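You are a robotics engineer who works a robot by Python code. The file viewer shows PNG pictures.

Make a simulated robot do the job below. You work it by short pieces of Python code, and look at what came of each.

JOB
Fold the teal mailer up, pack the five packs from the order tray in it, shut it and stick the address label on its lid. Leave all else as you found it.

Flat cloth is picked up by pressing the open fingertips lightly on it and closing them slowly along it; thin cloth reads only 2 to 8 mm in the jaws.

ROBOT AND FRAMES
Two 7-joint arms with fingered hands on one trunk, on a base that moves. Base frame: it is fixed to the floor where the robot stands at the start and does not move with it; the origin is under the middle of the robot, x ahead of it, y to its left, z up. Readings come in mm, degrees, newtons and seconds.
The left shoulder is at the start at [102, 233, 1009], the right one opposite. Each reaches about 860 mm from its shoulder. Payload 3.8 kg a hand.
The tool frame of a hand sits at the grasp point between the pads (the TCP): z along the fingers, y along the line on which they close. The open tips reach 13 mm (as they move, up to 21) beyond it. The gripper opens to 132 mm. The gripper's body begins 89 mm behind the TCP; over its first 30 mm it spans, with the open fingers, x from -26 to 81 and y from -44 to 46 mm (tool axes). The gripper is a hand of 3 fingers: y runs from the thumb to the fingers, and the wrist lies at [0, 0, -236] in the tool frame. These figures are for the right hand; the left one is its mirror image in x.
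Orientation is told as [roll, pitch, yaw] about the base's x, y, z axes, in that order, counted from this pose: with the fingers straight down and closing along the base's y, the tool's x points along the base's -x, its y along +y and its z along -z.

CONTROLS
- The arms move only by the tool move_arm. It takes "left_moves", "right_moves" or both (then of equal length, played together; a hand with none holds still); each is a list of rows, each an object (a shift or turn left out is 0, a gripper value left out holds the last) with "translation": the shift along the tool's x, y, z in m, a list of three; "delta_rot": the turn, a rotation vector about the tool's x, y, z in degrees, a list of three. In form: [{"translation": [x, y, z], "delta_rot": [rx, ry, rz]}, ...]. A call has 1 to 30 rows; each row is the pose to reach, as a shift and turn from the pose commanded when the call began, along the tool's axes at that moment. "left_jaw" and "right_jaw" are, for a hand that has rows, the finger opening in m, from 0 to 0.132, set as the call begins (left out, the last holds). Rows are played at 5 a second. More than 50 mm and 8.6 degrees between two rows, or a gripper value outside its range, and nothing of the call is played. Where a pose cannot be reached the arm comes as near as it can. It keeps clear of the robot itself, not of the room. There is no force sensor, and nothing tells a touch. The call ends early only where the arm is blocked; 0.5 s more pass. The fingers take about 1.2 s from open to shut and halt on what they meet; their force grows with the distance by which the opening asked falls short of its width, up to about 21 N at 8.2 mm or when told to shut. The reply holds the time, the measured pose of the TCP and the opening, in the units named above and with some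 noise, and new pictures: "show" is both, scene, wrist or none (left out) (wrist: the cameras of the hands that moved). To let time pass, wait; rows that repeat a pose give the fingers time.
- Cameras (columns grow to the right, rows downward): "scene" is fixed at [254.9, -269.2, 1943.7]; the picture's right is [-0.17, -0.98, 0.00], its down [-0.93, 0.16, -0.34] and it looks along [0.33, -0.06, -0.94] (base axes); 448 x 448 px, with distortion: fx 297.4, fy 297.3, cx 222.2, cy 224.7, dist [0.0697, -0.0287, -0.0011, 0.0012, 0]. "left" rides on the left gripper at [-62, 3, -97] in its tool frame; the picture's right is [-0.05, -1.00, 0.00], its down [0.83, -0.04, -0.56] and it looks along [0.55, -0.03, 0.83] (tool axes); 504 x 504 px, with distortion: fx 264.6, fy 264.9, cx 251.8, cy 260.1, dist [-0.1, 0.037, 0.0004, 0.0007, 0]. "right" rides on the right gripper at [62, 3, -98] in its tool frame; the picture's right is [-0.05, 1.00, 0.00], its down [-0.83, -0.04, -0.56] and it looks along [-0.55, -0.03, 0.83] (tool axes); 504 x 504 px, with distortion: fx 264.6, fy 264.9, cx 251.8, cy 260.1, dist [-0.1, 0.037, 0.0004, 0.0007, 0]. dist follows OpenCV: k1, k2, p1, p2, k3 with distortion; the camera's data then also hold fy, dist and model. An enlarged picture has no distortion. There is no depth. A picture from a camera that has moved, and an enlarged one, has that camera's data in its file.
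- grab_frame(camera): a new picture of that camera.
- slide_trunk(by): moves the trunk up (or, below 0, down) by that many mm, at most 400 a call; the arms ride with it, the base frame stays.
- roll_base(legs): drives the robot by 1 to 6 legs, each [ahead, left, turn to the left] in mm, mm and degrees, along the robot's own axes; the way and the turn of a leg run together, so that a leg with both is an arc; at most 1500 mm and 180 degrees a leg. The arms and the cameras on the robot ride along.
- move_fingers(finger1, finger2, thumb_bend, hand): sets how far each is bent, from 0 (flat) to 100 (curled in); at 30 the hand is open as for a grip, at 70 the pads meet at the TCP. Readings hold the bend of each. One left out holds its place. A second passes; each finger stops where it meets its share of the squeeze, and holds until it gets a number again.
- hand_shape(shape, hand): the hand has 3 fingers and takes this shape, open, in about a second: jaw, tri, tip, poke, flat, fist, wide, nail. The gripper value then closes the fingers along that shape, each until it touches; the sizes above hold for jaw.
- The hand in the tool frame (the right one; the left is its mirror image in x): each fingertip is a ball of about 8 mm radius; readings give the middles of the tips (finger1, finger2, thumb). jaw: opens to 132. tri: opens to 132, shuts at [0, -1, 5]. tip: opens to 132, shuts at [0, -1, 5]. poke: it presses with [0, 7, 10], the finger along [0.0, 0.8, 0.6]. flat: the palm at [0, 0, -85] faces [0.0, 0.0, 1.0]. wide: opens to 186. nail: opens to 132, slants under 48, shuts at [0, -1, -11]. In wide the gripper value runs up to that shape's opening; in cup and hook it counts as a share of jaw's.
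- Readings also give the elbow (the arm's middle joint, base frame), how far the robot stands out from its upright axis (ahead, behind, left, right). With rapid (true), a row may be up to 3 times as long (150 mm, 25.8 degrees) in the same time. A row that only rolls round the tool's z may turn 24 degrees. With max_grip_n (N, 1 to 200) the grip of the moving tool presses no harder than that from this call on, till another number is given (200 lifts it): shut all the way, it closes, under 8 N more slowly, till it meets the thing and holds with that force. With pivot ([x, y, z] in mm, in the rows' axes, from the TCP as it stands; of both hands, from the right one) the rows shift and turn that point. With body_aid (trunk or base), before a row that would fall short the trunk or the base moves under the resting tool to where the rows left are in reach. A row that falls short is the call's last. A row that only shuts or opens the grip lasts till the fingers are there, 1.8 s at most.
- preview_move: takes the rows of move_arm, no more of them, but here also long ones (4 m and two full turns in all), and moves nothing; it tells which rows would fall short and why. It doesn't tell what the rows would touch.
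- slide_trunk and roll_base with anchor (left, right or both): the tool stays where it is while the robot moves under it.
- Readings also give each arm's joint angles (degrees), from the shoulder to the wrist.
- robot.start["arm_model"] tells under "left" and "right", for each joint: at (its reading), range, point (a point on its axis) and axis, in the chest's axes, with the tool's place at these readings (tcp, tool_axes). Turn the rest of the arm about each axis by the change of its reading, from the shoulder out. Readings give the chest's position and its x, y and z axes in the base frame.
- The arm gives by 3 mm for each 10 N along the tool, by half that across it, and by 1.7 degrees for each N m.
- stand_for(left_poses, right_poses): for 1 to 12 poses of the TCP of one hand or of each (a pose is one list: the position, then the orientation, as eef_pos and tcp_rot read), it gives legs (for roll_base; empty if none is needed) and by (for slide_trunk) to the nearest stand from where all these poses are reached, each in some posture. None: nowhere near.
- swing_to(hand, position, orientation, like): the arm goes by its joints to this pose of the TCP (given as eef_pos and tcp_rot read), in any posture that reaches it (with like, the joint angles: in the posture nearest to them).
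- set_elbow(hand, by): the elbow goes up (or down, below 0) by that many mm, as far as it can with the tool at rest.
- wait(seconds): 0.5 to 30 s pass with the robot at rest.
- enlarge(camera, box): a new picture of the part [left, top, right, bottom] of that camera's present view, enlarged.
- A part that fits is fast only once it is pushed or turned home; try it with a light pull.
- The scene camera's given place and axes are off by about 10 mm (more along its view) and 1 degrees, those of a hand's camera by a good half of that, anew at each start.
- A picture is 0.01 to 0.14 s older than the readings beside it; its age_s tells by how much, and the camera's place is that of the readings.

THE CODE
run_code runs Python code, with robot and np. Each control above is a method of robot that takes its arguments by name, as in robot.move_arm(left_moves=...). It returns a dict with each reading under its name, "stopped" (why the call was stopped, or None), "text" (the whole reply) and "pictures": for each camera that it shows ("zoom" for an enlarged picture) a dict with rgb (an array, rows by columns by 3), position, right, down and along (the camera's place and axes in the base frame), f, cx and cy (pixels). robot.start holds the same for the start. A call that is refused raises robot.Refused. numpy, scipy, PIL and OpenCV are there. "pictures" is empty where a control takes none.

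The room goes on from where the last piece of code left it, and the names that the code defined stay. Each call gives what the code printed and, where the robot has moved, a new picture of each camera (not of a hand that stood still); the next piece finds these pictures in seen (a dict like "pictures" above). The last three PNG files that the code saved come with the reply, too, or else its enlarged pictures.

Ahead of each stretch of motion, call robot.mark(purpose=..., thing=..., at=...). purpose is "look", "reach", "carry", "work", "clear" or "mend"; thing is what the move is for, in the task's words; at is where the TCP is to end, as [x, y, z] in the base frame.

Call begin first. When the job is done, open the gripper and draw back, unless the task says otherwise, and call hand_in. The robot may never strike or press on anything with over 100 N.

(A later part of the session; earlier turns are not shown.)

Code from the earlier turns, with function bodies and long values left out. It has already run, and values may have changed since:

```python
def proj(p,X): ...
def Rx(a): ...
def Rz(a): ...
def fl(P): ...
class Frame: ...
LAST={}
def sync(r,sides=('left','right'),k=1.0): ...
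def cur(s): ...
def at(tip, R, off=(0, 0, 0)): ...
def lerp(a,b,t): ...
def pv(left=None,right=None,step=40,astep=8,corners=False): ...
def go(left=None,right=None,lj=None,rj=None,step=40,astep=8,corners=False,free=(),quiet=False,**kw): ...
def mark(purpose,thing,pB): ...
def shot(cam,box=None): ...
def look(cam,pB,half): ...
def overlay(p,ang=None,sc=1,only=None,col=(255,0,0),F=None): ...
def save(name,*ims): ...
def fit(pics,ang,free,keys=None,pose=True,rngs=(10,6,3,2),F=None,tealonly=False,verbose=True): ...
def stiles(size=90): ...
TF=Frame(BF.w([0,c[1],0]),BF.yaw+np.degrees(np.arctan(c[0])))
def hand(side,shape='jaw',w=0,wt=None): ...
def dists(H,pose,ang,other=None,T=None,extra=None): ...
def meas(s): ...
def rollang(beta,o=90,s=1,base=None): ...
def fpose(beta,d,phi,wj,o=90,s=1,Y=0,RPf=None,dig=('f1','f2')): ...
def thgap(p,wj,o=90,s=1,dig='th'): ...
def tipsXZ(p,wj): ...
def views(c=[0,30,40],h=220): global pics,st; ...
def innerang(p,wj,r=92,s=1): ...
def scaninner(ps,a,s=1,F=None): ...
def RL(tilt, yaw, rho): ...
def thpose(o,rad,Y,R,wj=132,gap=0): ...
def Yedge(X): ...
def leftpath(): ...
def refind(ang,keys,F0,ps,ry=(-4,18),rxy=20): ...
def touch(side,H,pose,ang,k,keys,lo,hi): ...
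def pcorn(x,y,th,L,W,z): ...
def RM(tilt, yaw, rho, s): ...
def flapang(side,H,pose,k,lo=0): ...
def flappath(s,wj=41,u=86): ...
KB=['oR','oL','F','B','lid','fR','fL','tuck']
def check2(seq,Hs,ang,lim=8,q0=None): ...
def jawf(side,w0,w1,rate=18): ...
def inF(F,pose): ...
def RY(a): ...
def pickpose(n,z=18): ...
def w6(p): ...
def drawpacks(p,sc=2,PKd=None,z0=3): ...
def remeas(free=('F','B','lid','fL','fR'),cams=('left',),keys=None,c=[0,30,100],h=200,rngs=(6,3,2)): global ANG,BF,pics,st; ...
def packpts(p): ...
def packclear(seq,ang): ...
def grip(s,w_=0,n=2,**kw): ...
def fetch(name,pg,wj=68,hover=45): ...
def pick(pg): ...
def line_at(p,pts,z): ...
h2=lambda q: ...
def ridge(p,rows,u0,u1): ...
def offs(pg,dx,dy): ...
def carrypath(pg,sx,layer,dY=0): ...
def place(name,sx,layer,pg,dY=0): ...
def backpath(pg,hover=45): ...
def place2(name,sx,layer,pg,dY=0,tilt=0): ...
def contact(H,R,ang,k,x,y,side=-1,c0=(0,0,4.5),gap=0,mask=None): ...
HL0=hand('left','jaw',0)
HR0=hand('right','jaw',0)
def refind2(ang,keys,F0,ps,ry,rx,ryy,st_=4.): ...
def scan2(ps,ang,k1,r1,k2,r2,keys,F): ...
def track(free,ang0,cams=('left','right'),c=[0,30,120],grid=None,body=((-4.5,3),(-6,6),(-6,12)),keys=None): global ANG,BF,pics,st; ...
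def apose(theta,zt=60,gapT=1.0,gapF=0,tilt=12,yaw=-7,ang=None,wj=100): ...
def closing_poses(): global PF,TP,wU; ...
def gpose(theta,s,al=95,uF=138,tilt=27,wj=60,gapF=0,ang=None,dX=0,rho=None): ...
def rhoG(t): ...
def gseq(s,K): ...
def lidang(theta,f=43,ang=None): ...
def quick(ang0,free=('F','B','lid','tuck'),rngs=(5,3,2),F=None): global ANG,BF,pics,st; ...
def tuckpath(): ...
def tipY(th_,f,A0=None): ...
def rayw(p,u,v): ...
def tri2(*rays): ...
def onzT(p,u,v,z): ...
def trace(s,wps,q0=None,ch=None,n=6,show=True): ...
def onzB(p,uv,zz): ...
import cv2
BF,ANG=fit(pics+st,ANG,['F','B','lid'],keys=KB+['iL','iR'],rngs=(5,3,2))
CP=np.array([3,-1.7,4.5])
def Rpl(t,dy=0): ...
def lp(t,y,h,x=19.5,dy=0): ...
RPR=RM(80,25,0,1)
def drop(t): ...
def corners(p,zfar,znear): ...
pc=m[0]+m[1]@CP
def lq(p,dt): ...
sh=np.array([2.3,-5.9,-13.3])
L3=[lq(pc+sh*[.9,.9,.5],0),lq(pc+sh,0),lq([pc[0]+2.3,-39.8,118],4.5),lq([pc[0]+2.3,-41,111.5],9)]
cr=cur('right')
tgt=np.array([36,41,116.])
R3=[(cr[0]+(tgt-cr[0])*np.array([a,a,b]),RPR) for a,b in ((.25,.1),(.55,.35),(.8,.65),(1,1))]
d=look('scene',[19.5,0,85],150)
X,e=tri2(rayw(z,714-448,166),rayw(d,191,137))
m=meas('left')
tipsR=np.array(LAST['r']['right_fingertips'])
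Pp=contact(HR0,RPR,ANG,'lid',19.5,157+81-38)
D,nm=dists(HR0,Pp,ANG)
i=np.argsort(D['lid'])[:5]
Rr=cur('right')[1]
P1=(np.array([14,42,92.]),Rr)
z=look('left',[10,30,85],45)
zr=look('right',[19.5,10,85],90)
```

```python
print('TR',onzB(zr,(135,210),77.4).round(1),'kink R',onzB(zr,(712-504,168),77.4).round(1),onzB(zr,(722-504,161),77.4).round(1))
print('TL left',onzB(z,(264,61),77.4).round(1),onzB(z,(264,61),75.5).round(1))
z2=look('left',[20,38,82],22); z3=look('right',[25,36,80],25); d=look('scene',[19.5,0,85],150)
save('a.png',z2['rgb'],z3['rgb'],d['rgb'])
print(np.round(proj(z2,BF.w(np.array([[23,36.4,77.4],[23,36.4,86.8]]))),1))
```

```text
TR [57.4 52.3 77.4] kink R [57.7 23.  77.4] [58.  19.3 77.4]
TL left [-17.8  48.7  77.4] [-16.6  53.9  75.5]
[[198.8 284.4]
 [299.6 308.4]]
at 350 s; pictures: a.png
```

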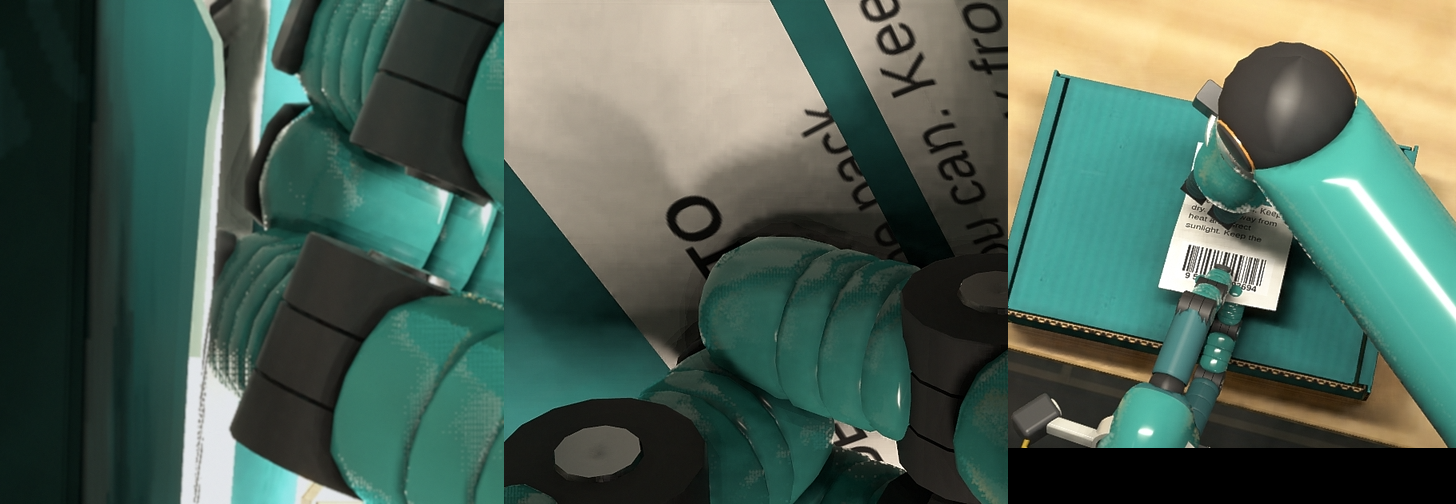

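```python
P1=(np.array([14,42,88.5]),Rr)
go(right=[P1,P1])
z=look('left',[10,30,85],45); zr=look('right',[19.5,10,85],90); zf=look('left',[-20,-79,77],25)
print(LAST['r']['right_bend'],meas('left')[0].round(1))
save('a.png',z['rgb'],zr['rgb'],overlay(zf,ANG,only=['lid','F']))
```

```text
t350.6 r B [13.7 42.6 91.5] err [-0.3  0.6  3. ] aerr [ 0.2  0.1 -0.1] w 0.1 q [109, 26, -67, 53, 87, -84, -106] tips [[11.7, 2.0, 3.1], [-11.6, 0.9, 3.8], [0.4, -1.9, 1.5]]
[73.0, 73.0, 72.0] [ 18.9 -47.2 110.9]
at 351 s; pictures: scene, a.png
```

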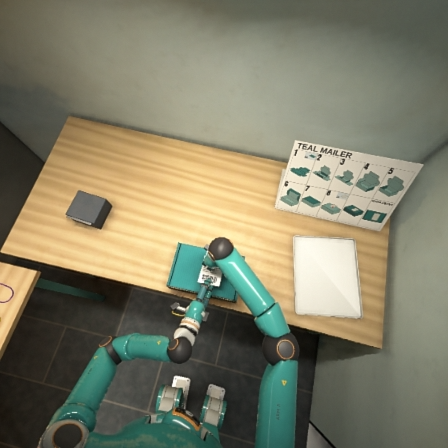

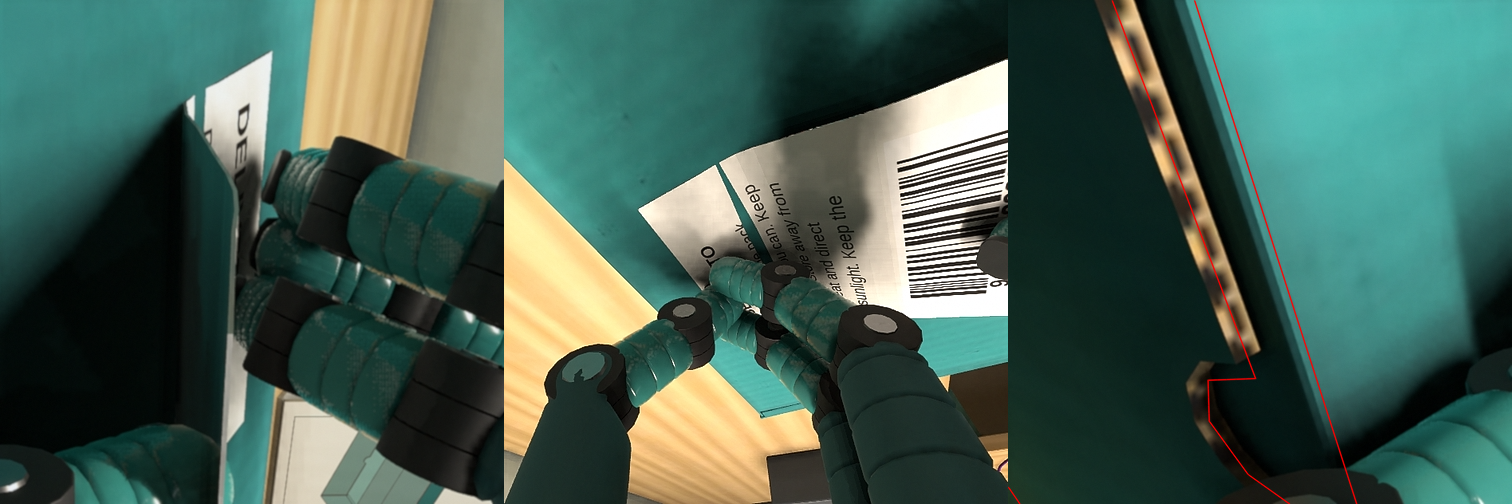

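```python
go(right=[(np.array([14,42,97.]),Rr),(np.array([14,36,110.]),Rr)],step=22)
z=look('left',[10,30,85],45); zr=look('right',[19.5,10,85],90)
save('a.png',z['rgb'],zr['rgb'])
```

```text
t351.5 r B [ 14.2  36.  110.3] err [ 0.2 -0.   0.3] aerr [ 0.2  0.1 -0.1] w 0.1 q [110, 28, -66, 56, 87, -86, -104] tips [[11.7, 2.0, 3.1], [-11.6, 0.9, 3.8], [0.4, -1.9, 1.5]]
at 351 s; pictures: scene, right, a.png
```

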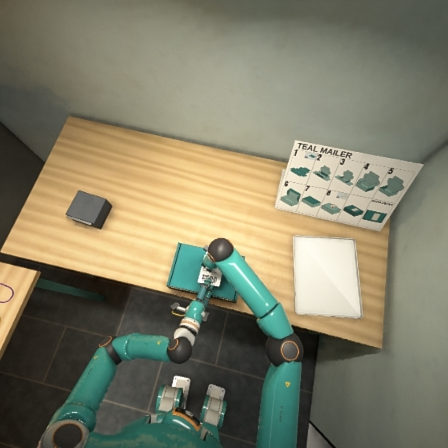

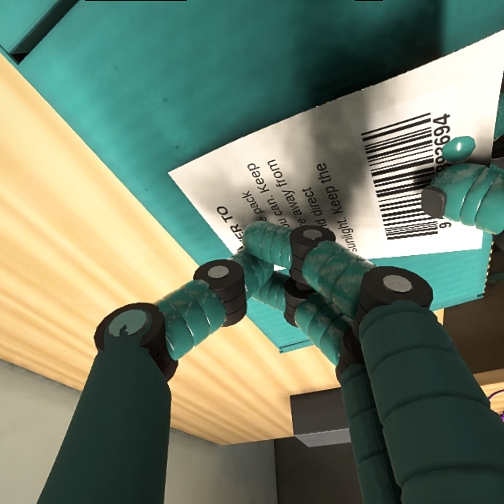

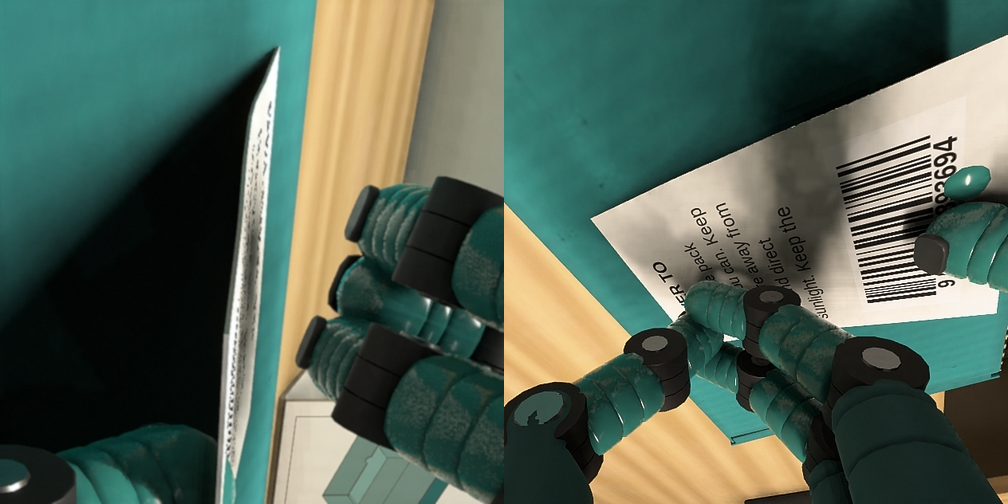

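```python
cl=cur('left'); Lq=(cl[0]+[-0.5,4.5,0],cl[1])
mark('work','address label',[14,45,90])
go(left=[Lq,Lq,Lq],right=[(np.array([14,43,106.]),Rr),(np.array([14,45,97.]),Rr),(np.array([14,45,90.]),Rr)],step=22)
zr=look('right',[19.5,10,85],90); z=look('left',[10,30,85],45)
save('a.png',z['rgb'],zr['rgb'])
def whitecorner(p,v,zz=77.4):
    g=cv2.cvtColor(p['rgb'],cv2.COLOR_RGB2HSV); mk=((g[...,1]<70)&(g[...,2]>150)).astype(np.uint8); mk=cv2.morphologyEx(mk,cv2.MORPH_OPEN,np.ones((2,2),np.uint8))
    n,lab,stt,_=cv2.connectedComponentsWithStats(mk); pts=np.argwhere(np.isin(lab,1+np.where(stt[1:,4]>300)[0]))[:,::-1].astype(float)
    Q=np.array([onzB(p,uv,zz) for uv in pts[::1]]); ok=(abs(Q[:,0]-19.5)<50)&(abs(Q[:,1])<70); Q=Q[ok]; return Q[np.argmax(Q[:,:2]@v)]
print('TR',whitecorner(zr,(1,1)).round(1))
```

```text
t352.4 l B [ 17.6 -42.7 112.9] err [ 1.1 -1.7  1.3] aerr [-0.   0.2 -0.1] w 0.2 q [55, 20, -41, 124, -16, -91, -127] tips [[-11.6, 6.0, 5.0], [12.2, 5.6, 4.1], [0.2, -8.7, 4.1]]
t352.4 r B [15.8 43.9 91.4] err [ 1.8 -1.1  1.4] aerr [ 0.2  0.1 -0.1] w 0.1 q [110, 26, -68, 52, 88, -84, -107] tips [[11.7, 2.0, 3.1], [-11.6, 0.9, 3.8], [0.4, -1.9, 1.5]]
TR [56.7 55.6 77.4]
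at 352 s; pictures: scene, right, a.png
```

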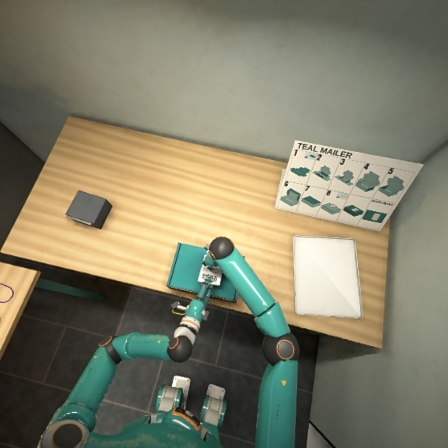

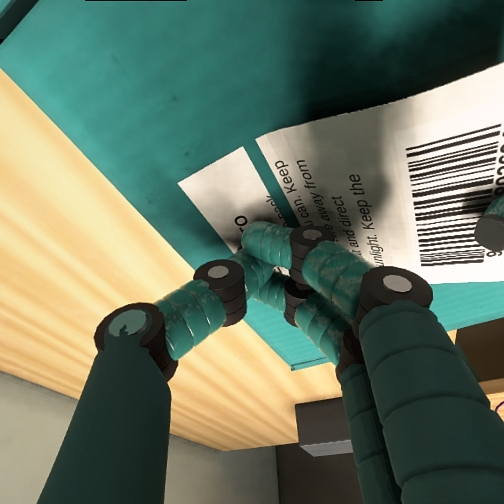

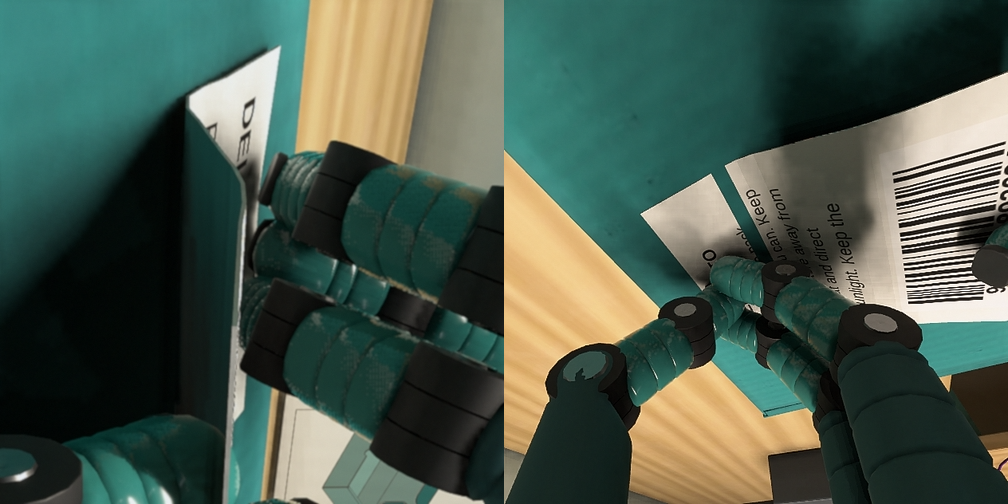

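```python
mark('clear','address label',[-30,-135,135])
r=robot.move_fingers(thumb_bend=62,hand='left'); LAST['r']=r; print(r['left_fingertips'],r['left_bend'],r['stopped'])
cl=cur('left')
go(left=[(cl[0]+[0,-8,-1.5],cl[1]),(cl[0]+[0,-18,-3],cl[1]),(cl[0]+[-3,-32,-3],cl[1]),(cl[0]+[-18,-55,2],cl[1])],step=30)
zr=look('right',[19.5,0,80],100); z=look('left',[10,0,80],75); d=look('scene',[19.5,0,85],150)
save('a.png',z['rgb'],zr['rgb'],d['rgb'])
```

```text
[[-11.6, 6.0, 5.0], [11.6, 4.3, 5.3], [0.0, -20.3, 3.7]] [71.0, 71.0, 62.0] None
t354.8 l B [ -1.2 -98.2 111. ] err [ 0.4 -2.2 -2.6] aerr [-0.   0.1 -0.2] w 14.6 q [49, 21, -44, 135, -20, -96, -128] tips [[-11.8, 4.7, 4.7], [12.1, 6.7, 4.8], [0.2, -22.2, 4.4]]
at 355 s; pictures: scene, left, a.png
```

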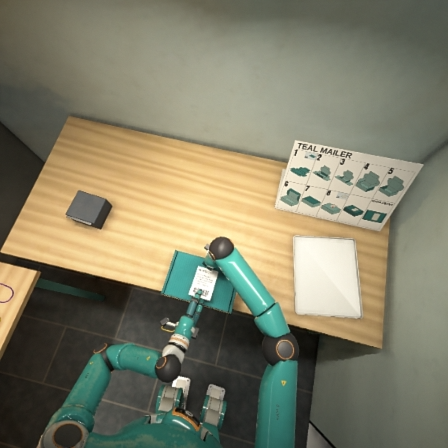

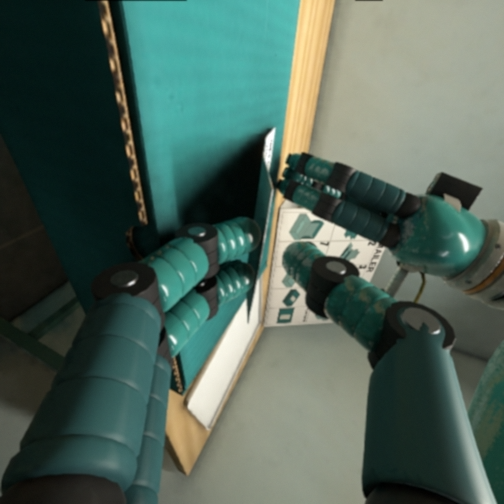

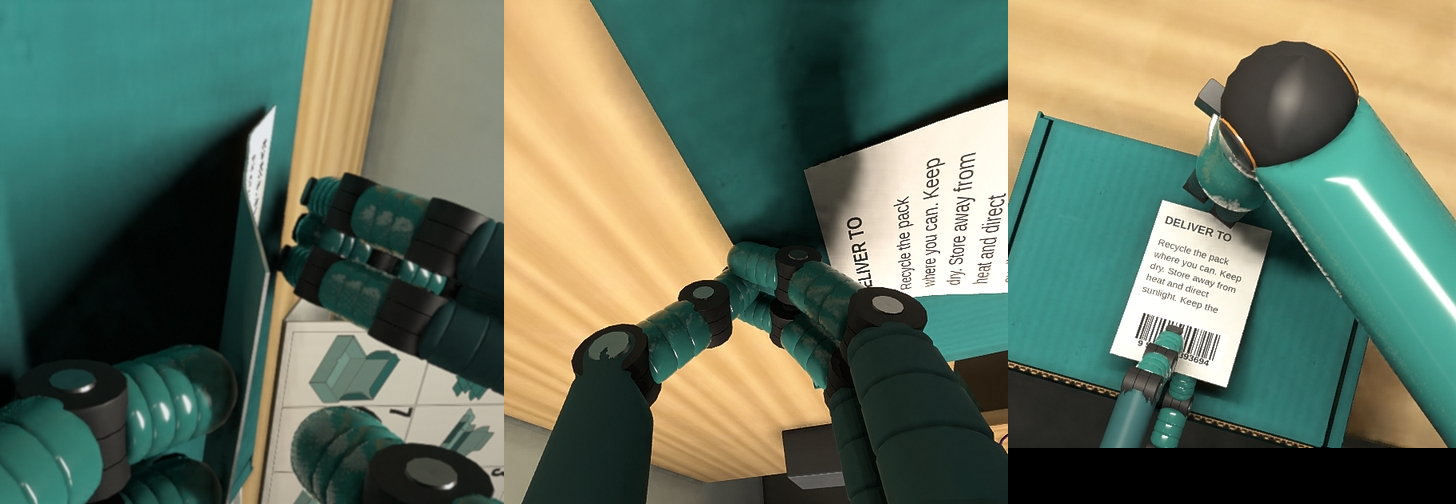

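```python
m=meas('left'); pc=m[0]+m[1]@CP
z1=look('left',pc,28); z2=look('scene',pc+[0,15,0],55); z3=shot('right')
save('a.png',z1['rgb'],z2['rgb'],z3['rgb'])
pics=[shot('left'),shot('right'),look('scene',[0,-30,90],200)]
F1=Frame(BF.w(np.array([-14,-30,0.])),BF.yaw-3)
F1,A1=fit(pics,ANG,[],keys=KB,rngs=(14,10,6,3,2),F=F1); print('box',TF.b(F1.O).round(1),round(F1.yaw-TF.yaw,1), BF.b(F1.O))
save('b.png',*[overlay(p,ANG,F=F1) for p in pics])
print(meas('right')[0], LAST['r']['left_fingertips'])
```

```text
fit n 576 inl 439 pose d [ 6.5 -6.1 -0.1] {}
box [-38.2  65.7   0. ] -1.5 [ -7.8 -36.5   0. ]
[14.5 45.  91.5] [[-11.8, 4.7, 4.7], [12.1, 6.7, 4.8], [0.2, -22.2, 4.4]]
at 355 s; pictures: a.png, b.png
```

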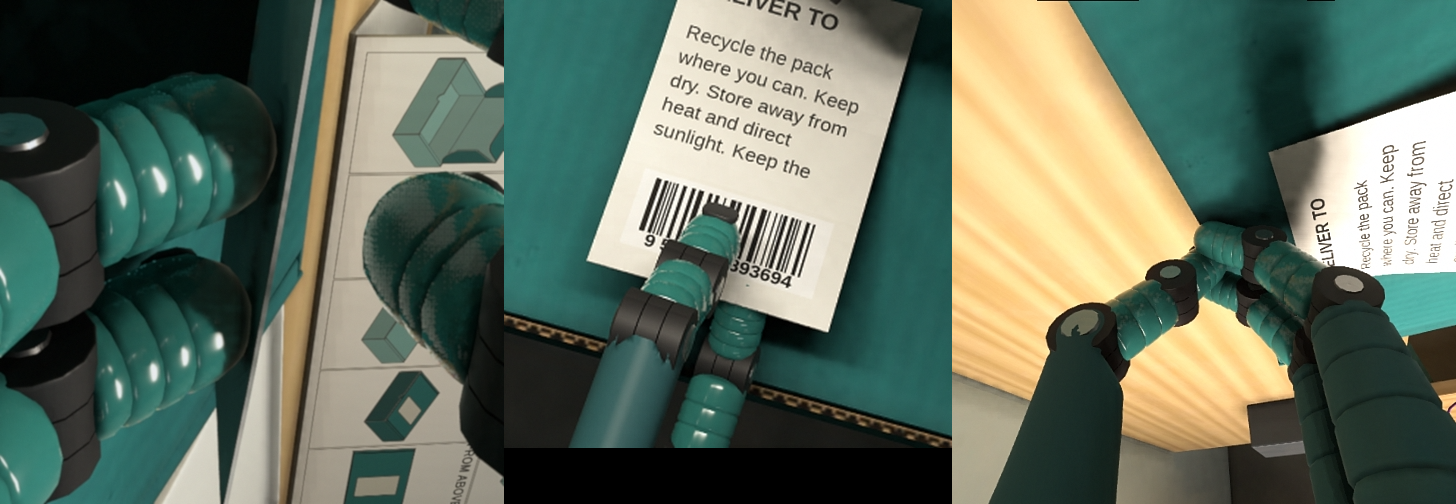

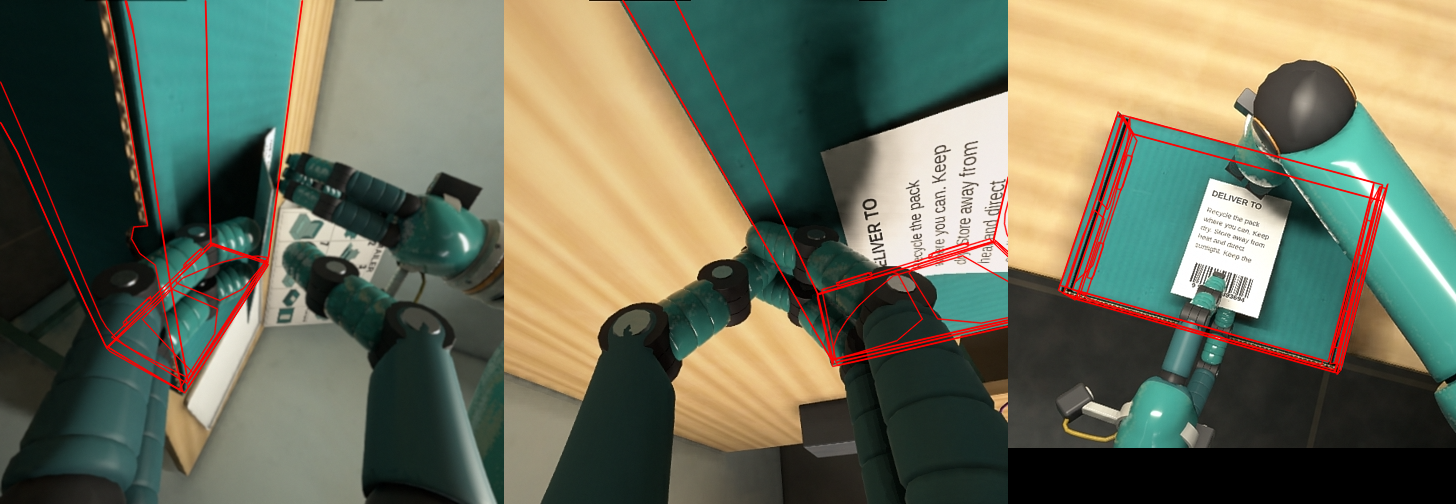

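```python
st=stiles(); BFold=BF
F1,A1=fit(pics+st,ANG,['F','B','lid'],keys=KB+['iL','iR'],rngs=(4,3,2),F=F1); print('box',TF.b(F1.O).round(1),round(F1.yaw-TF.yaw,1))
# what the clearance was along the last move, box at its old place
for dlt in ([0,0,1.3],[0,-8,-1.5],[0,-8,-4.1],[0,-18,-5.6],[-3,-32,-5.6]):
    D,nm=dists(HL0,(cl[0]+dlt,cl[1]),ANG); print(dlt,{k:(round(float(d_.min()),1),str(nm[np.argmin(d_)])) for k,d_ in D.items() if d_.min()<15})
BF,ANG=F1,A1
m=meas('left'); mr=meas('right'); print('left',m[0].round(1),'right',mr[0].round(1))
D,nm=dists(HL0,m,ANG); print({k:(round(float(d_.min()),1),str(nm[np.argmin(d_)])) for k,d_ in D.items() if d_.min()<25})
for tp in LAST['r']['left_fingertips']: print('ltip',(m[0]+m[1]@np.array(tp)).round(1))
for tp in LAST['r']['right_fingertips']: print('rtip',(mr[0]+mr[1]@np.array(tp)).round(1))
print('TL',onzB(d,(155,200),77.6).round(1),'TR',onzB(d,(263,230),77.6).round(1),'TRr',onzB(zr,(804-504,169),77.6).round(1),'TLl',onzB(z,(275,105),77.6).round(1))
print('BL',onzB(z2,(83,261),116).round(1),'BR',onzB(z2,(325,332),116).round(1))
```

```text
fit n 2042 inl 1668 pose d [-0.1  1.2 -0.1] {'F': 87.6, 'B': 91.8, 'lid': 88.1}
box [-38.3  66.9   0. ] -1.6
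[0, 0, 1.3] {'F': (10.1, 'f11'), 'lid': (7.7, 'f11'), 'tuck': (7.7, 'f11')}
[0, -8, -1.5] {'F': (8.5, 'f21'), 'lid': (6.1, 'f11'), 'tuck': (6.1, 'f11')}
[0, -8, -4.1] {'F': (6.0, 'f21'), 'lid': (3.5, 'f11'), 'tuck': (3.5, 'f11')}
[0, -18, -5.6] {'F': (5.2, 'f22'), 'lid': (2.1, 'f12'), 'tuck': (2.1, 'f12')}
[-3, -32, -5.6] {'F': (9.1, 'f22'), 'lid': (7.0, 'f12'), 'tuck': (7.0, 'f12')}
left [ 10.2 -62.4 111. ] right [17.9 81.4 91.5]
{'F': (10.2, 'f12'), 'lid': (9.0, 'f12'), 'tuck': (9.0, 'f12')}
ltip [ -1.1 -59.3 104.2]
ltip [ 22.8 -61.5 103.6]
ltip [ 10.2 -49.4 129.5]
rtip [27.3 75.5 86.4]
rtip [ 6.3 85.1 89.8]
rtip [18.7 83.1 90. ]
TL [-27.   44.4  77.6] TR [48.  44.  77.6] TRr [49.6 44.2 77.6] TLl [-24.5  49.3  77.6]
BL [-25.8 -63.6 116. ] BR [ 50.3 -64.3 116. ]
at 355 s; pictures: 1793_zoom.png, 1794_zoom.png, 1795_zoom.png
```

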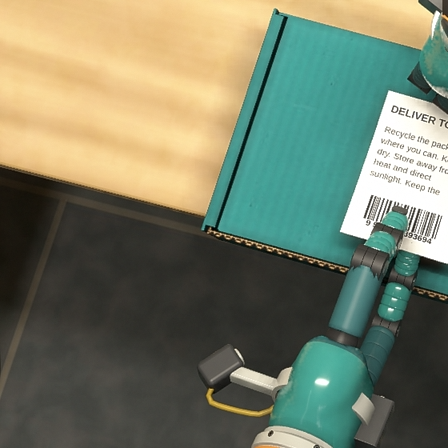

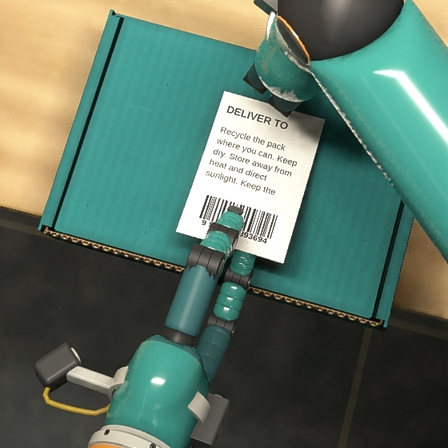

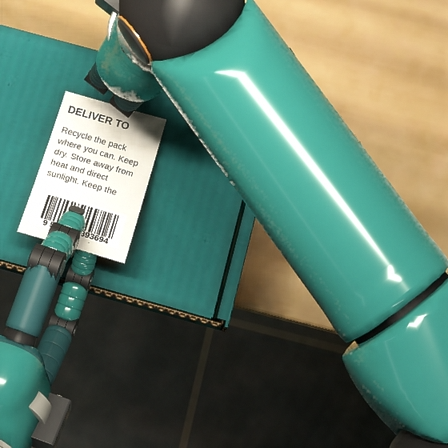

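```python
sync(LAST['r']); cl=cur('left'); cr=cur('right'); Rr=cr[1]
Lq=[(cl[0]+[0,0,2],cl[1]),(cl[0]+[4,7.5,3],cl[1]),(cl[0]+[8,15,3],cl[1])]
Rq=[(cr[0]+[0,0,12],Rr),(cr[0]+[2,-14,24],Rr),(np.array([20,50,116.]),Rr)]
mark('mend','address label',Lq[-1][0])
go(left=Lq,right=Rq,step=30)
zr=look('right',[19.5,0,85],100); z=look('left',[10,0,85],75); d=look('scene',[19.5,0,85],150)
save('a.png',z['rgb'],zr['rgb'],overlay(d,ANG,only=['lid']))
print('TR',whitecorner(zr,(1,1)).round(1),'TL',whitecorner(d,(-1,1)).round(1))
```

```text
t355.6 l B [ 17.5 -46.7 115.7] err [-0.7  0.7  1.7] aerr [ 0.1 -0.   0.1] w 14.6 q [52, 20, -43, 132, -19, -96, -128] tips [[-11.8, 4.7, 4.7], [12.1, 6.7, 4.8], [0.2, -22.2, 4.4]]
t355.6 r B [ 19.9  50.8 113.9] err [-0.1  0.8 -2.1] aerr [ 0.1  0.1 -0.1] w 0.1 q [109, 31, -66, 65, 88, -86, -99] tips [[11.7, 2.0, 3.1], [-11.6, 0.9, 3.8], [0.4, -1.9, 1.5]]
TR [55.  56.1 77.4] TL [-20.6  57.   77.4]
at 356 s; pictures: scene, right, left, a.png
```

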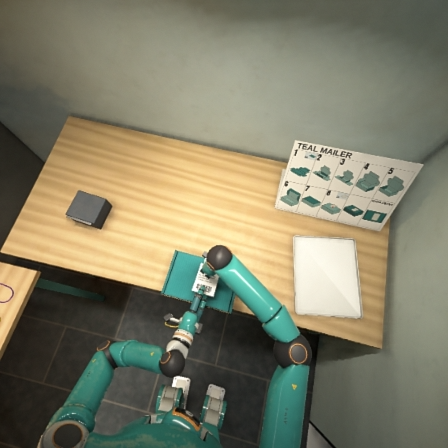

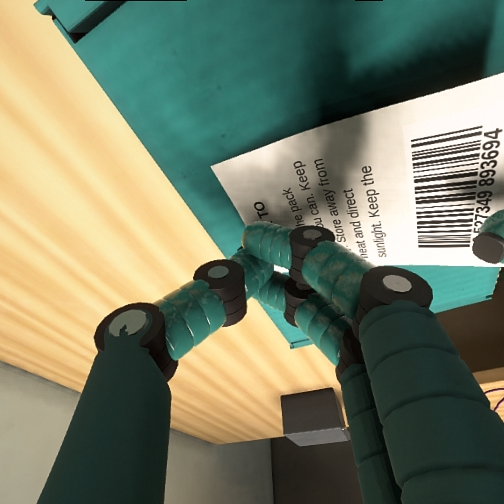

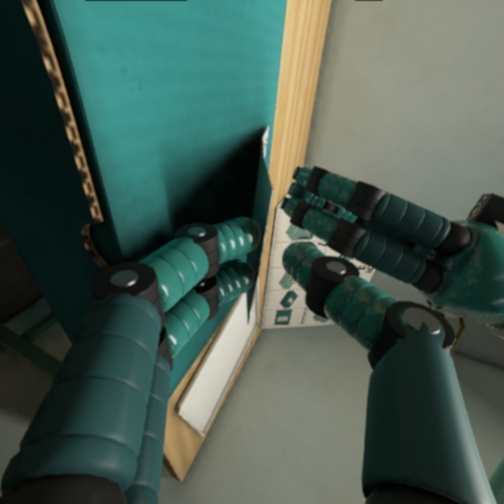

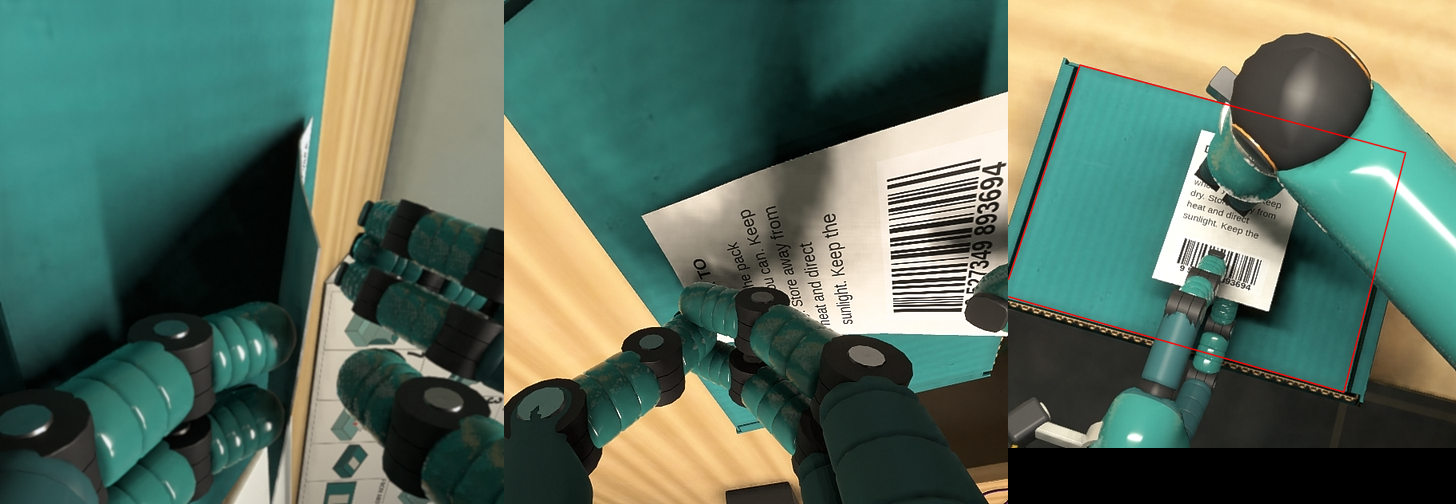

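```python
print('BL',onzB(d,(144,278),119).round(1),'BR',onzB(d,(261,311),119).round(1))
cl=cur('left'); cr=cur('right')
Rq=[(np.array([11,46,104.]),Rr),(np.array([10,45,96.]),Rr),(np.array([10,45,91.]),Rr),(np.array([10,45,91.]),Rr)]
mark('work','address label',Rq[-1][0])
go(right=Rq,step=30)
z0=look('left',[10,-10,90],65)
mark('clear','address label',cl[0]+[0,-14,1])
go(left=[(cl[0]+[0,-6,0.5],cl[1]),(cl[0]+[0,-13,1],cl[1])],step=30)
zr=look('right',[19.5,0,85],100); z=look('left',[10,0,85],75); d=look('scene',[19.5,0,85],150)
save('a.png',z0['rgb'],z['rgb']); save('b.png',zr['rgb'],overlay(d,ANG,only=['lid']))
print('TR',whitecorner(zr,(1,1)).round(1),'TL',whitecorner(d,(-1,1)).round(1))
```

```text
BL [-18.7 -48.8 119. ] BR [ 57.6 -48.9 119. ]
t356.2 r B [ 9.7 42.9 91.3] err [-0.3 -2.1  0.3] aerr [ 0.1 -0.1 -0. ] w 0.1 q [107, 29, -67, 65, 86, -84, -98] tips [[12.1, 1.2, 3.0], [-11.6, 0.9, 3.8], [0.4, -1.9, 1.5]]
t356.8 l B [ 18.  -61.2 118.8] err [-0.3 -0.8  3.8] aerr [ 0.2 -0.1 -0.1] w 14.5 q [51, 20, -45, 134, -20, -98, -128] tips [[-11.8, 4.7, 4.7], [12.1, 6.7, 4.8], [0.2, -22.2, 4.4]]
TR [54.2 55.1 77.4] TL [-20.4  14.4  77.4]
at 357 s; pictures: scene, right, left, a.png, b.png
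```

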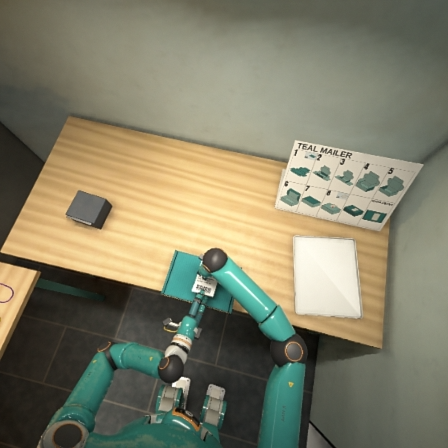

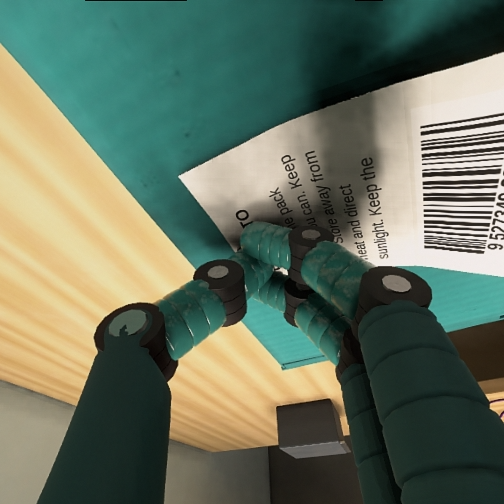

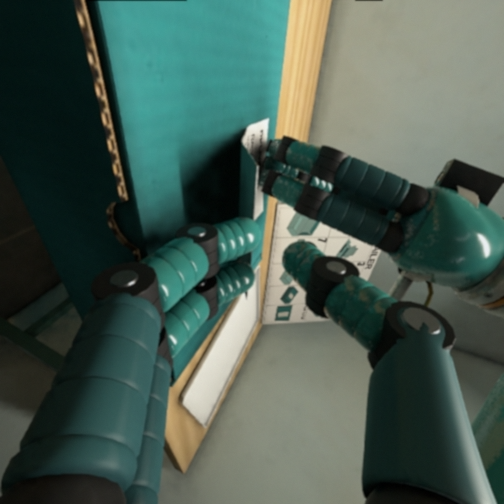

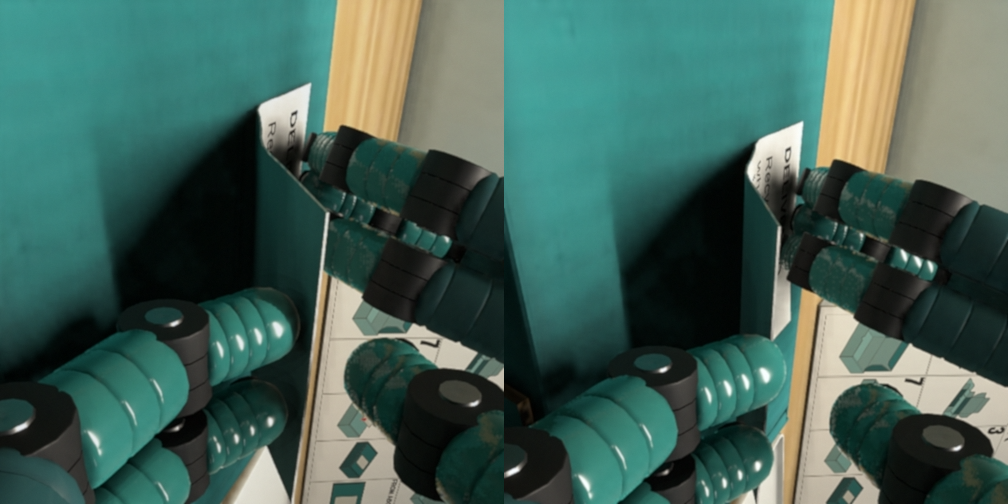

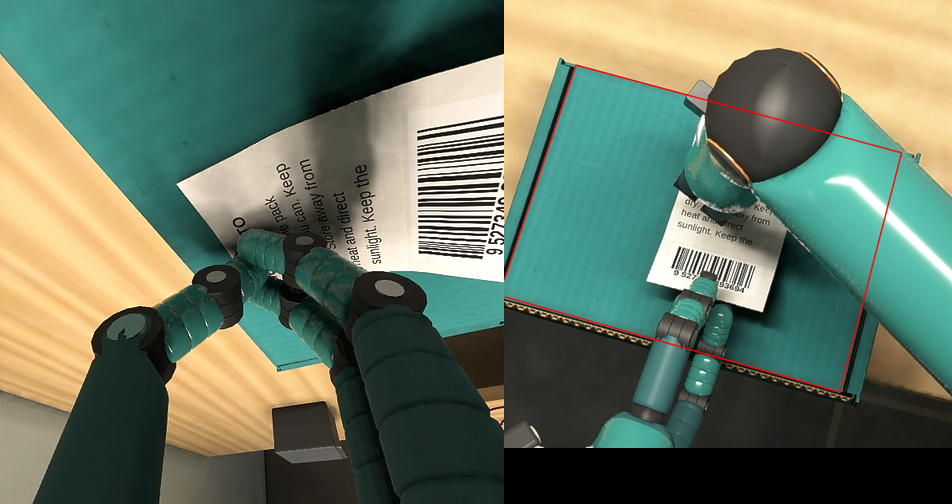

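```python
sync(LAST['r'],('left',)); cl=cur('left')
RB=Rpl(42)
W=[(cl[0]+[0,-14,2],Rx(-4)@cl[1]),(np.array([12,-100,116.]),Rpl(36)),(np.array([6,-122,100.]),RB)]
trace('left',[cl]+W+[(np.array([0,-120,55.]),RB),(np.array([0,-60,50.]),RB)])
HLn=hand('left','jaw',14)
prev=cl
for P in W+[(np.array([0,-120,55.]),RB)]:
    for t in (.5,1):
        p=lerp(prev,P,t); D,nm=dists(HLn,p,ANG); print(p[0].round(),{k:(round(float(d_.min()),1),str(nm[np.argmin(d_)])) for k,d_ in D.items() if d_.min()<25 and k in('lid','F','table')})
    prev=P
pv(left=W)
```

```text
TF [-22.  -9. 121.] q [  45.   10.  -38.  136.  -23. -100. -141.] err 0.0 elbowTF [-236. -286.    8.] wristTF [ -47. -217.  230.]
  TF [-29. -33. 116.] q [  46.    8.  -33.  141.  -13. -108. -145.] err 0.0 elbowTF [-229. -283.   10.] wristTF [ -67. -222.  253.]
  TF [-36. -55. 100.] q [  43.    4.  -31.  142.  -13. -114. -150.] err 0.0 elbowTF [-210. -303.    1.] wristTF [ -73. -228.  256.]
  TF [-42. -53.  55.] q [  40.   16.  -37.  140.   -8. -105. -137.] err 0.0 elbowTF [-276. -308.    2.] wristTF [ -79. -226.  211.]
  TF [-40.   7.  50.] q [ 78.  47. -67. 131.  19. -90. -90.] err 0.0 elbowTF [-376. -154.  188.] wristTF [ -78. -166.  206.]
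[ 18. -68. 120.] {'F': (14.8, 'f12'), 'lid': (15.9, 'f12')}
[ 18. -75. 121.] {'F': (18.8, 'f12'), 'lid': (18.8, 'f1T')}
[ 15. -88. 118.] {'F': (17.3, 'f1N'), 'lid': (16.5, 'f1N')}
[  12. -100.  116.] {'F': (19.1, 'f1N'), 'lid': (20.4, 'f1N')}
[   9. -111.  108.] {'F': (23.7, 'f1N')}
[   6. -122.  100.] {}
[   3. -121.   78.] {'F': (13.1, 'thN'), 'lid': (15.9, 'thN')}
[   0. -120.   55.] {'F': (11.0, 'thN'), 'lid': (19.3, 'th2')}
3 rows: every row is in reach
left fingertips at the last pose, as now bent (base frame): [[334.0, -172.0, 894.0], [321.0, -192.0, 895.0], [344.0, -190.0, 915.0]]
at 357 s; pictures: scene
```

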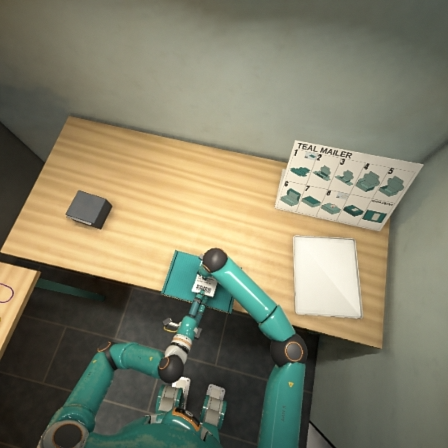

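```python
RB=RL(42,38,-60)
W=[(cl[0]+[0,-13,2],Rx(-2)@cl[1]),(np.array([8,-92,124.]),RL(34,72,-86)),(np.array([-22,-112,120.]),RL(40,54,-73)),(np.array([-50,-120,108.]),RB)]
trace('left',[cl]+W+[(np.array([-10,-115,55.]),RB),(np.array([-10,-60,50.]),RB)])
prev=cl
for P in W+[(np.array([-10,-115,55.]),RB)]:
    for t in (.5,1):
        p=lerp(prev,P,t); D,nm=dists(HLn,p,ANG); print(p[0].round(),{k:(round(float(d_.min()),1),str(nm[np.argmin(d_)])) for k,d_ in D.items() if d_.min()<25 and k in('lid','F','table','oL')})
    prev=P
pv(left=W)
```

```text
TF [-22.  -8. 121.] q [  45.   11.  -39.  136.  -24.  -97. -140.] err 0.0 elbowTF [-243. -288.    8.] wristTF [ -47. -219.  223.]
  TF [-33. -25. 124.] q [  65.   40.  -47.  143.   14.  -99. -114.] err 0.0 elbowTF [-366. -187.  124.] wristTF [ -99. -210.  256.]
  TF [-63. -44. 120.] q [  41.    1.   -3.  144.   20. -112. -170.] err 1.9 elbowTF [-209. -306.    0.] wristTF [-174. -188.  272.]
  TF [-92. -52. 108.] q [  48.   65.  -23.  140.   62.  -62. -131.] err 0.0 elbowTF [-493. -276.  179.] wristTF [-233. -156.  266.]
  TF [-51. -48.  55.] q [  54.   62.  -42.  136.   48.  -57. -124.] err 0.0 elbowTF [-472. -251.  169.] wristTF [-193. -152.  213.]
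  TF [-50.   7.  50.] q [  76.   69.  -65.  126.   50.  -40. -117.] err 0.0 elbowTF [-467. -205.  251.] wristTF [-191.  -97.  208.]
[ 18. -68. 120.] {'F': (14.2, 'f12'), 'lid': (15.1, 'f12')}
[ 18. -74. 121.] {'F': (17.8, 'f12'), 'lid': (18.2, 'f12')}
[ 13. -83. 122.] {'F': (21.9, 'f1T'), 'lid': (20.7, 'f1N')}
[  8. -92. 124.] {'F': (22.6, 'f1N'), 'lid': (22.5, 'f1N')}
[  -7. -102.  122.] {'F': (22.2, 'f1N'), 'lid': (24.2, 'f1N')}
[ -22. -112.  120.] {}
[ -36. -116.  114.] {}
[ -50. -120.  108.] {}
[ -30. -118.   82.] {'F': (9.9, 'thN'), 'lid': (13.6, 'thN')}
[ -10. -115.   55.] {'F': (6.3, 'th2'), 'lid': (10.1, 'th2')}
6 rows: left hand would fall short: row 4, 5 (row 4: joint 4 at its end (1 is at the shoulder); short by 15.0 mm and 6.0 degrees; another posture of the arm reaches the last pose; with body_aid the robot looks for a place from which the rows are in reach)
left fingertips at the last pose, as now bent (base frame): [[362.0, -128.0, 899.0], [342.0, -139.0, 907.0], [369.0, -146.0, 921.0]]
at 357 s; pictures: scene
```

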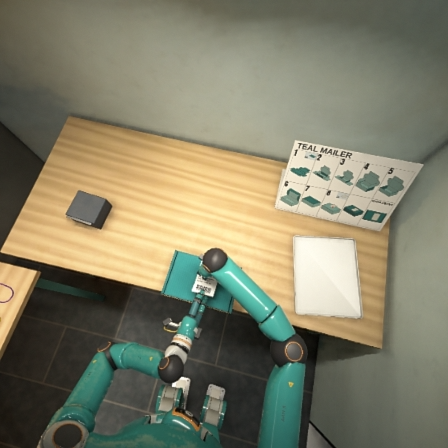

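```python
W=[(cl[0]+[0,-13,2],Rx(-2)@cl[1]),(np.array([2,-72,140.]),RL(29,78,-90)),(np.array([-45,-52,158.]),RL(30,66,-88)),(np.array([-110,-32,160.]),RL(28,48,-85)),(np.array([-175,-25,145.]),RL(22,26,-80))]
trace('left',[cl]+W)
print(check2({'left':W},{'left':HLn,'right':HR0},ANG,lim=20))
pv(left=W)
```

```text
TF [-22.  -8. 121.] q [  45.   11.  -39.  136.  -24.  -97. -140.] err 0.0 elbowTF [-243. -288.    8.] wristTF [ -47. -219.  223.]
  TF [-38.  -5. 140.] q [  59.   31.  -41.  141.    1. -102. -127.] err 0.0 elbowTF [-331. -207.   81.] wristTF [ -87. -206.  254.]
  TF [-85.  16. 158.] q [  61.   57.  -35.  142.   28.  -77. -123.] err 0.0 elbowTF [-448. -221.  171.] wristTF [-173. -168.  276.]
  TF [-149.   38.  160.] q [  76.   92.  -61.  131.   48.  -21. -130.] err 0.0 elbowTF [-525. -290.  337.] wristTF [-293. -113.  271.]
  TF [-214.   47.  145.] q [ 90.  95. -88. 106.   3.  33. -93.] err 0.0 elbowTF [-523. -292.  359.] wristTF [-413.  -44.  233.]
check2 ikerr 0.0 {'l:F': (14.2, 'f12', 0.5), 'l:lid': (15.1, 'f12', 0.5), 'l:tuck': (15.1, 'f12', 0.5)}
{'l:F': (14.2, 'f12', 0.5), 'l:lid': (15.1, 'f12', 0.5), 'l:tuck': (15.1, 'f12', 0.5)}
8 rows: every row is in reach
left fingertips at the last pose, as now bent (base frame): [[506.0, -64.0, 938.0], [482.0, -65.0, 941.0], [499.0, -74.0, 965.0]]
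at 357 s; pictures: scene
```

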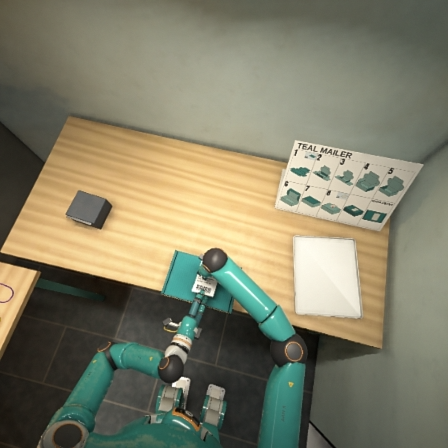

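```python
mark('clear','address label',W[-1][0])
go(left=W[:1])
zr=look('right',[19.5,0,85],100); z=look('left',[10,0,85],75); d=look('scene',[19.5,0,85],150)
save('a.png',z['rgb'],zr['rgb'],overlay(d,ANG,only=['lid']))
print('TR',whitecorner(zr,(1,1)).round(1),'BL',whitecorner(d,(-1,-1)).round(1),'BR',whitecorner(d,(1,-1)).round(1))
```

```text
t357.3 l B [ 19.4 -74.3 118.5] err [ 1.4 -0.1 -2.3] aerr [-0.1 -0.1  0.1] w 14.5 q [51, 18, -45, 136, -20, -102, -130] tips [[-11.8, 4.7, 4.7], [12.1, 6.7, 4.8], [0.2, -22.2, 4.4]]
TR [54.5 54.9 77.4] BL [-19.8 -58.9  77.4] BR [ 56.  -57.2  77.4]
at 357 s; pictures: scene, left, a.png
```

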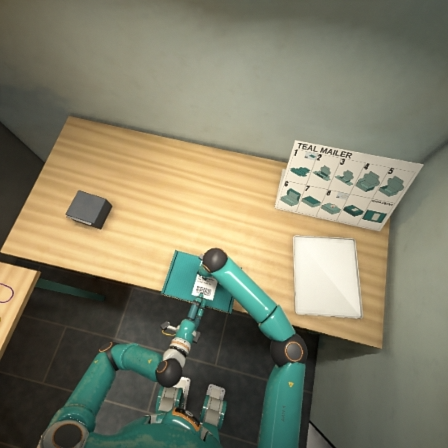

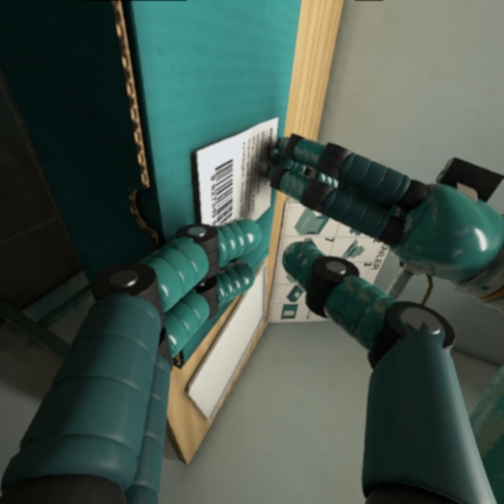

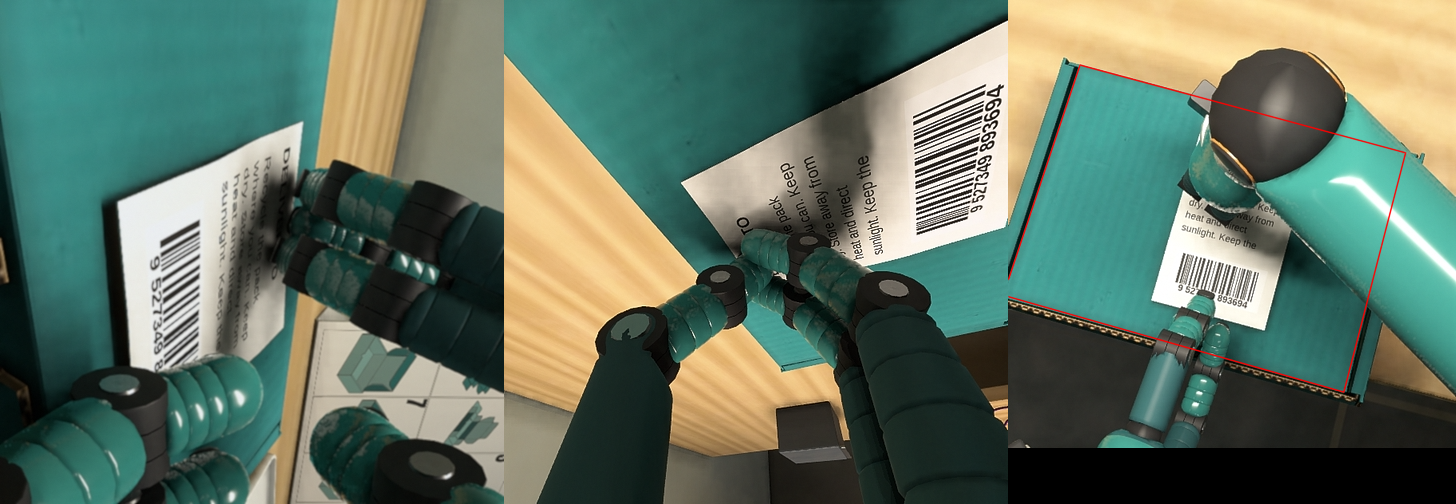

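```python
Pf=(np.array([10,45,87.8]),Rr)
mark('work','address label',Pf[0])
go(left=W[1:],right=[Pf]*4)
zr=look('right',[19.5,0,80],100); z=look('left',[19.5,0,80],80); d=look('scene',[19.5,0,85],150)
save('a.png',z['rgb'],zr['rgb'],overlay(d,ANG,only=['lid']))
```

```text
t362.0 l B [-172.2  -24.4  145.4] err [2.8 0.6 0.4] aerr [ 0.1  0.1 -0.2] w 14.5 q [87, 95, -83, 106, 0, 32, -90] tips [[-11.8, 4.7, 4.7], [12.1, 6.7, 4.8], [0.2, -22.2, 4.4]]
t362.0 r B [ 9.  44.5 89.2] err [-1.  -0.5  1.4] aerr [-0.  -0.1 -0. ] w 0.1 q [108, 29, -68, 65, 87, -84, -98] tips [[12.4, 0.5, 2.0], [-11.6, 0.9, 3.8], [0.4, -1.9, 1.5]]
at 362 s; pictures: scene, left, a.png
```

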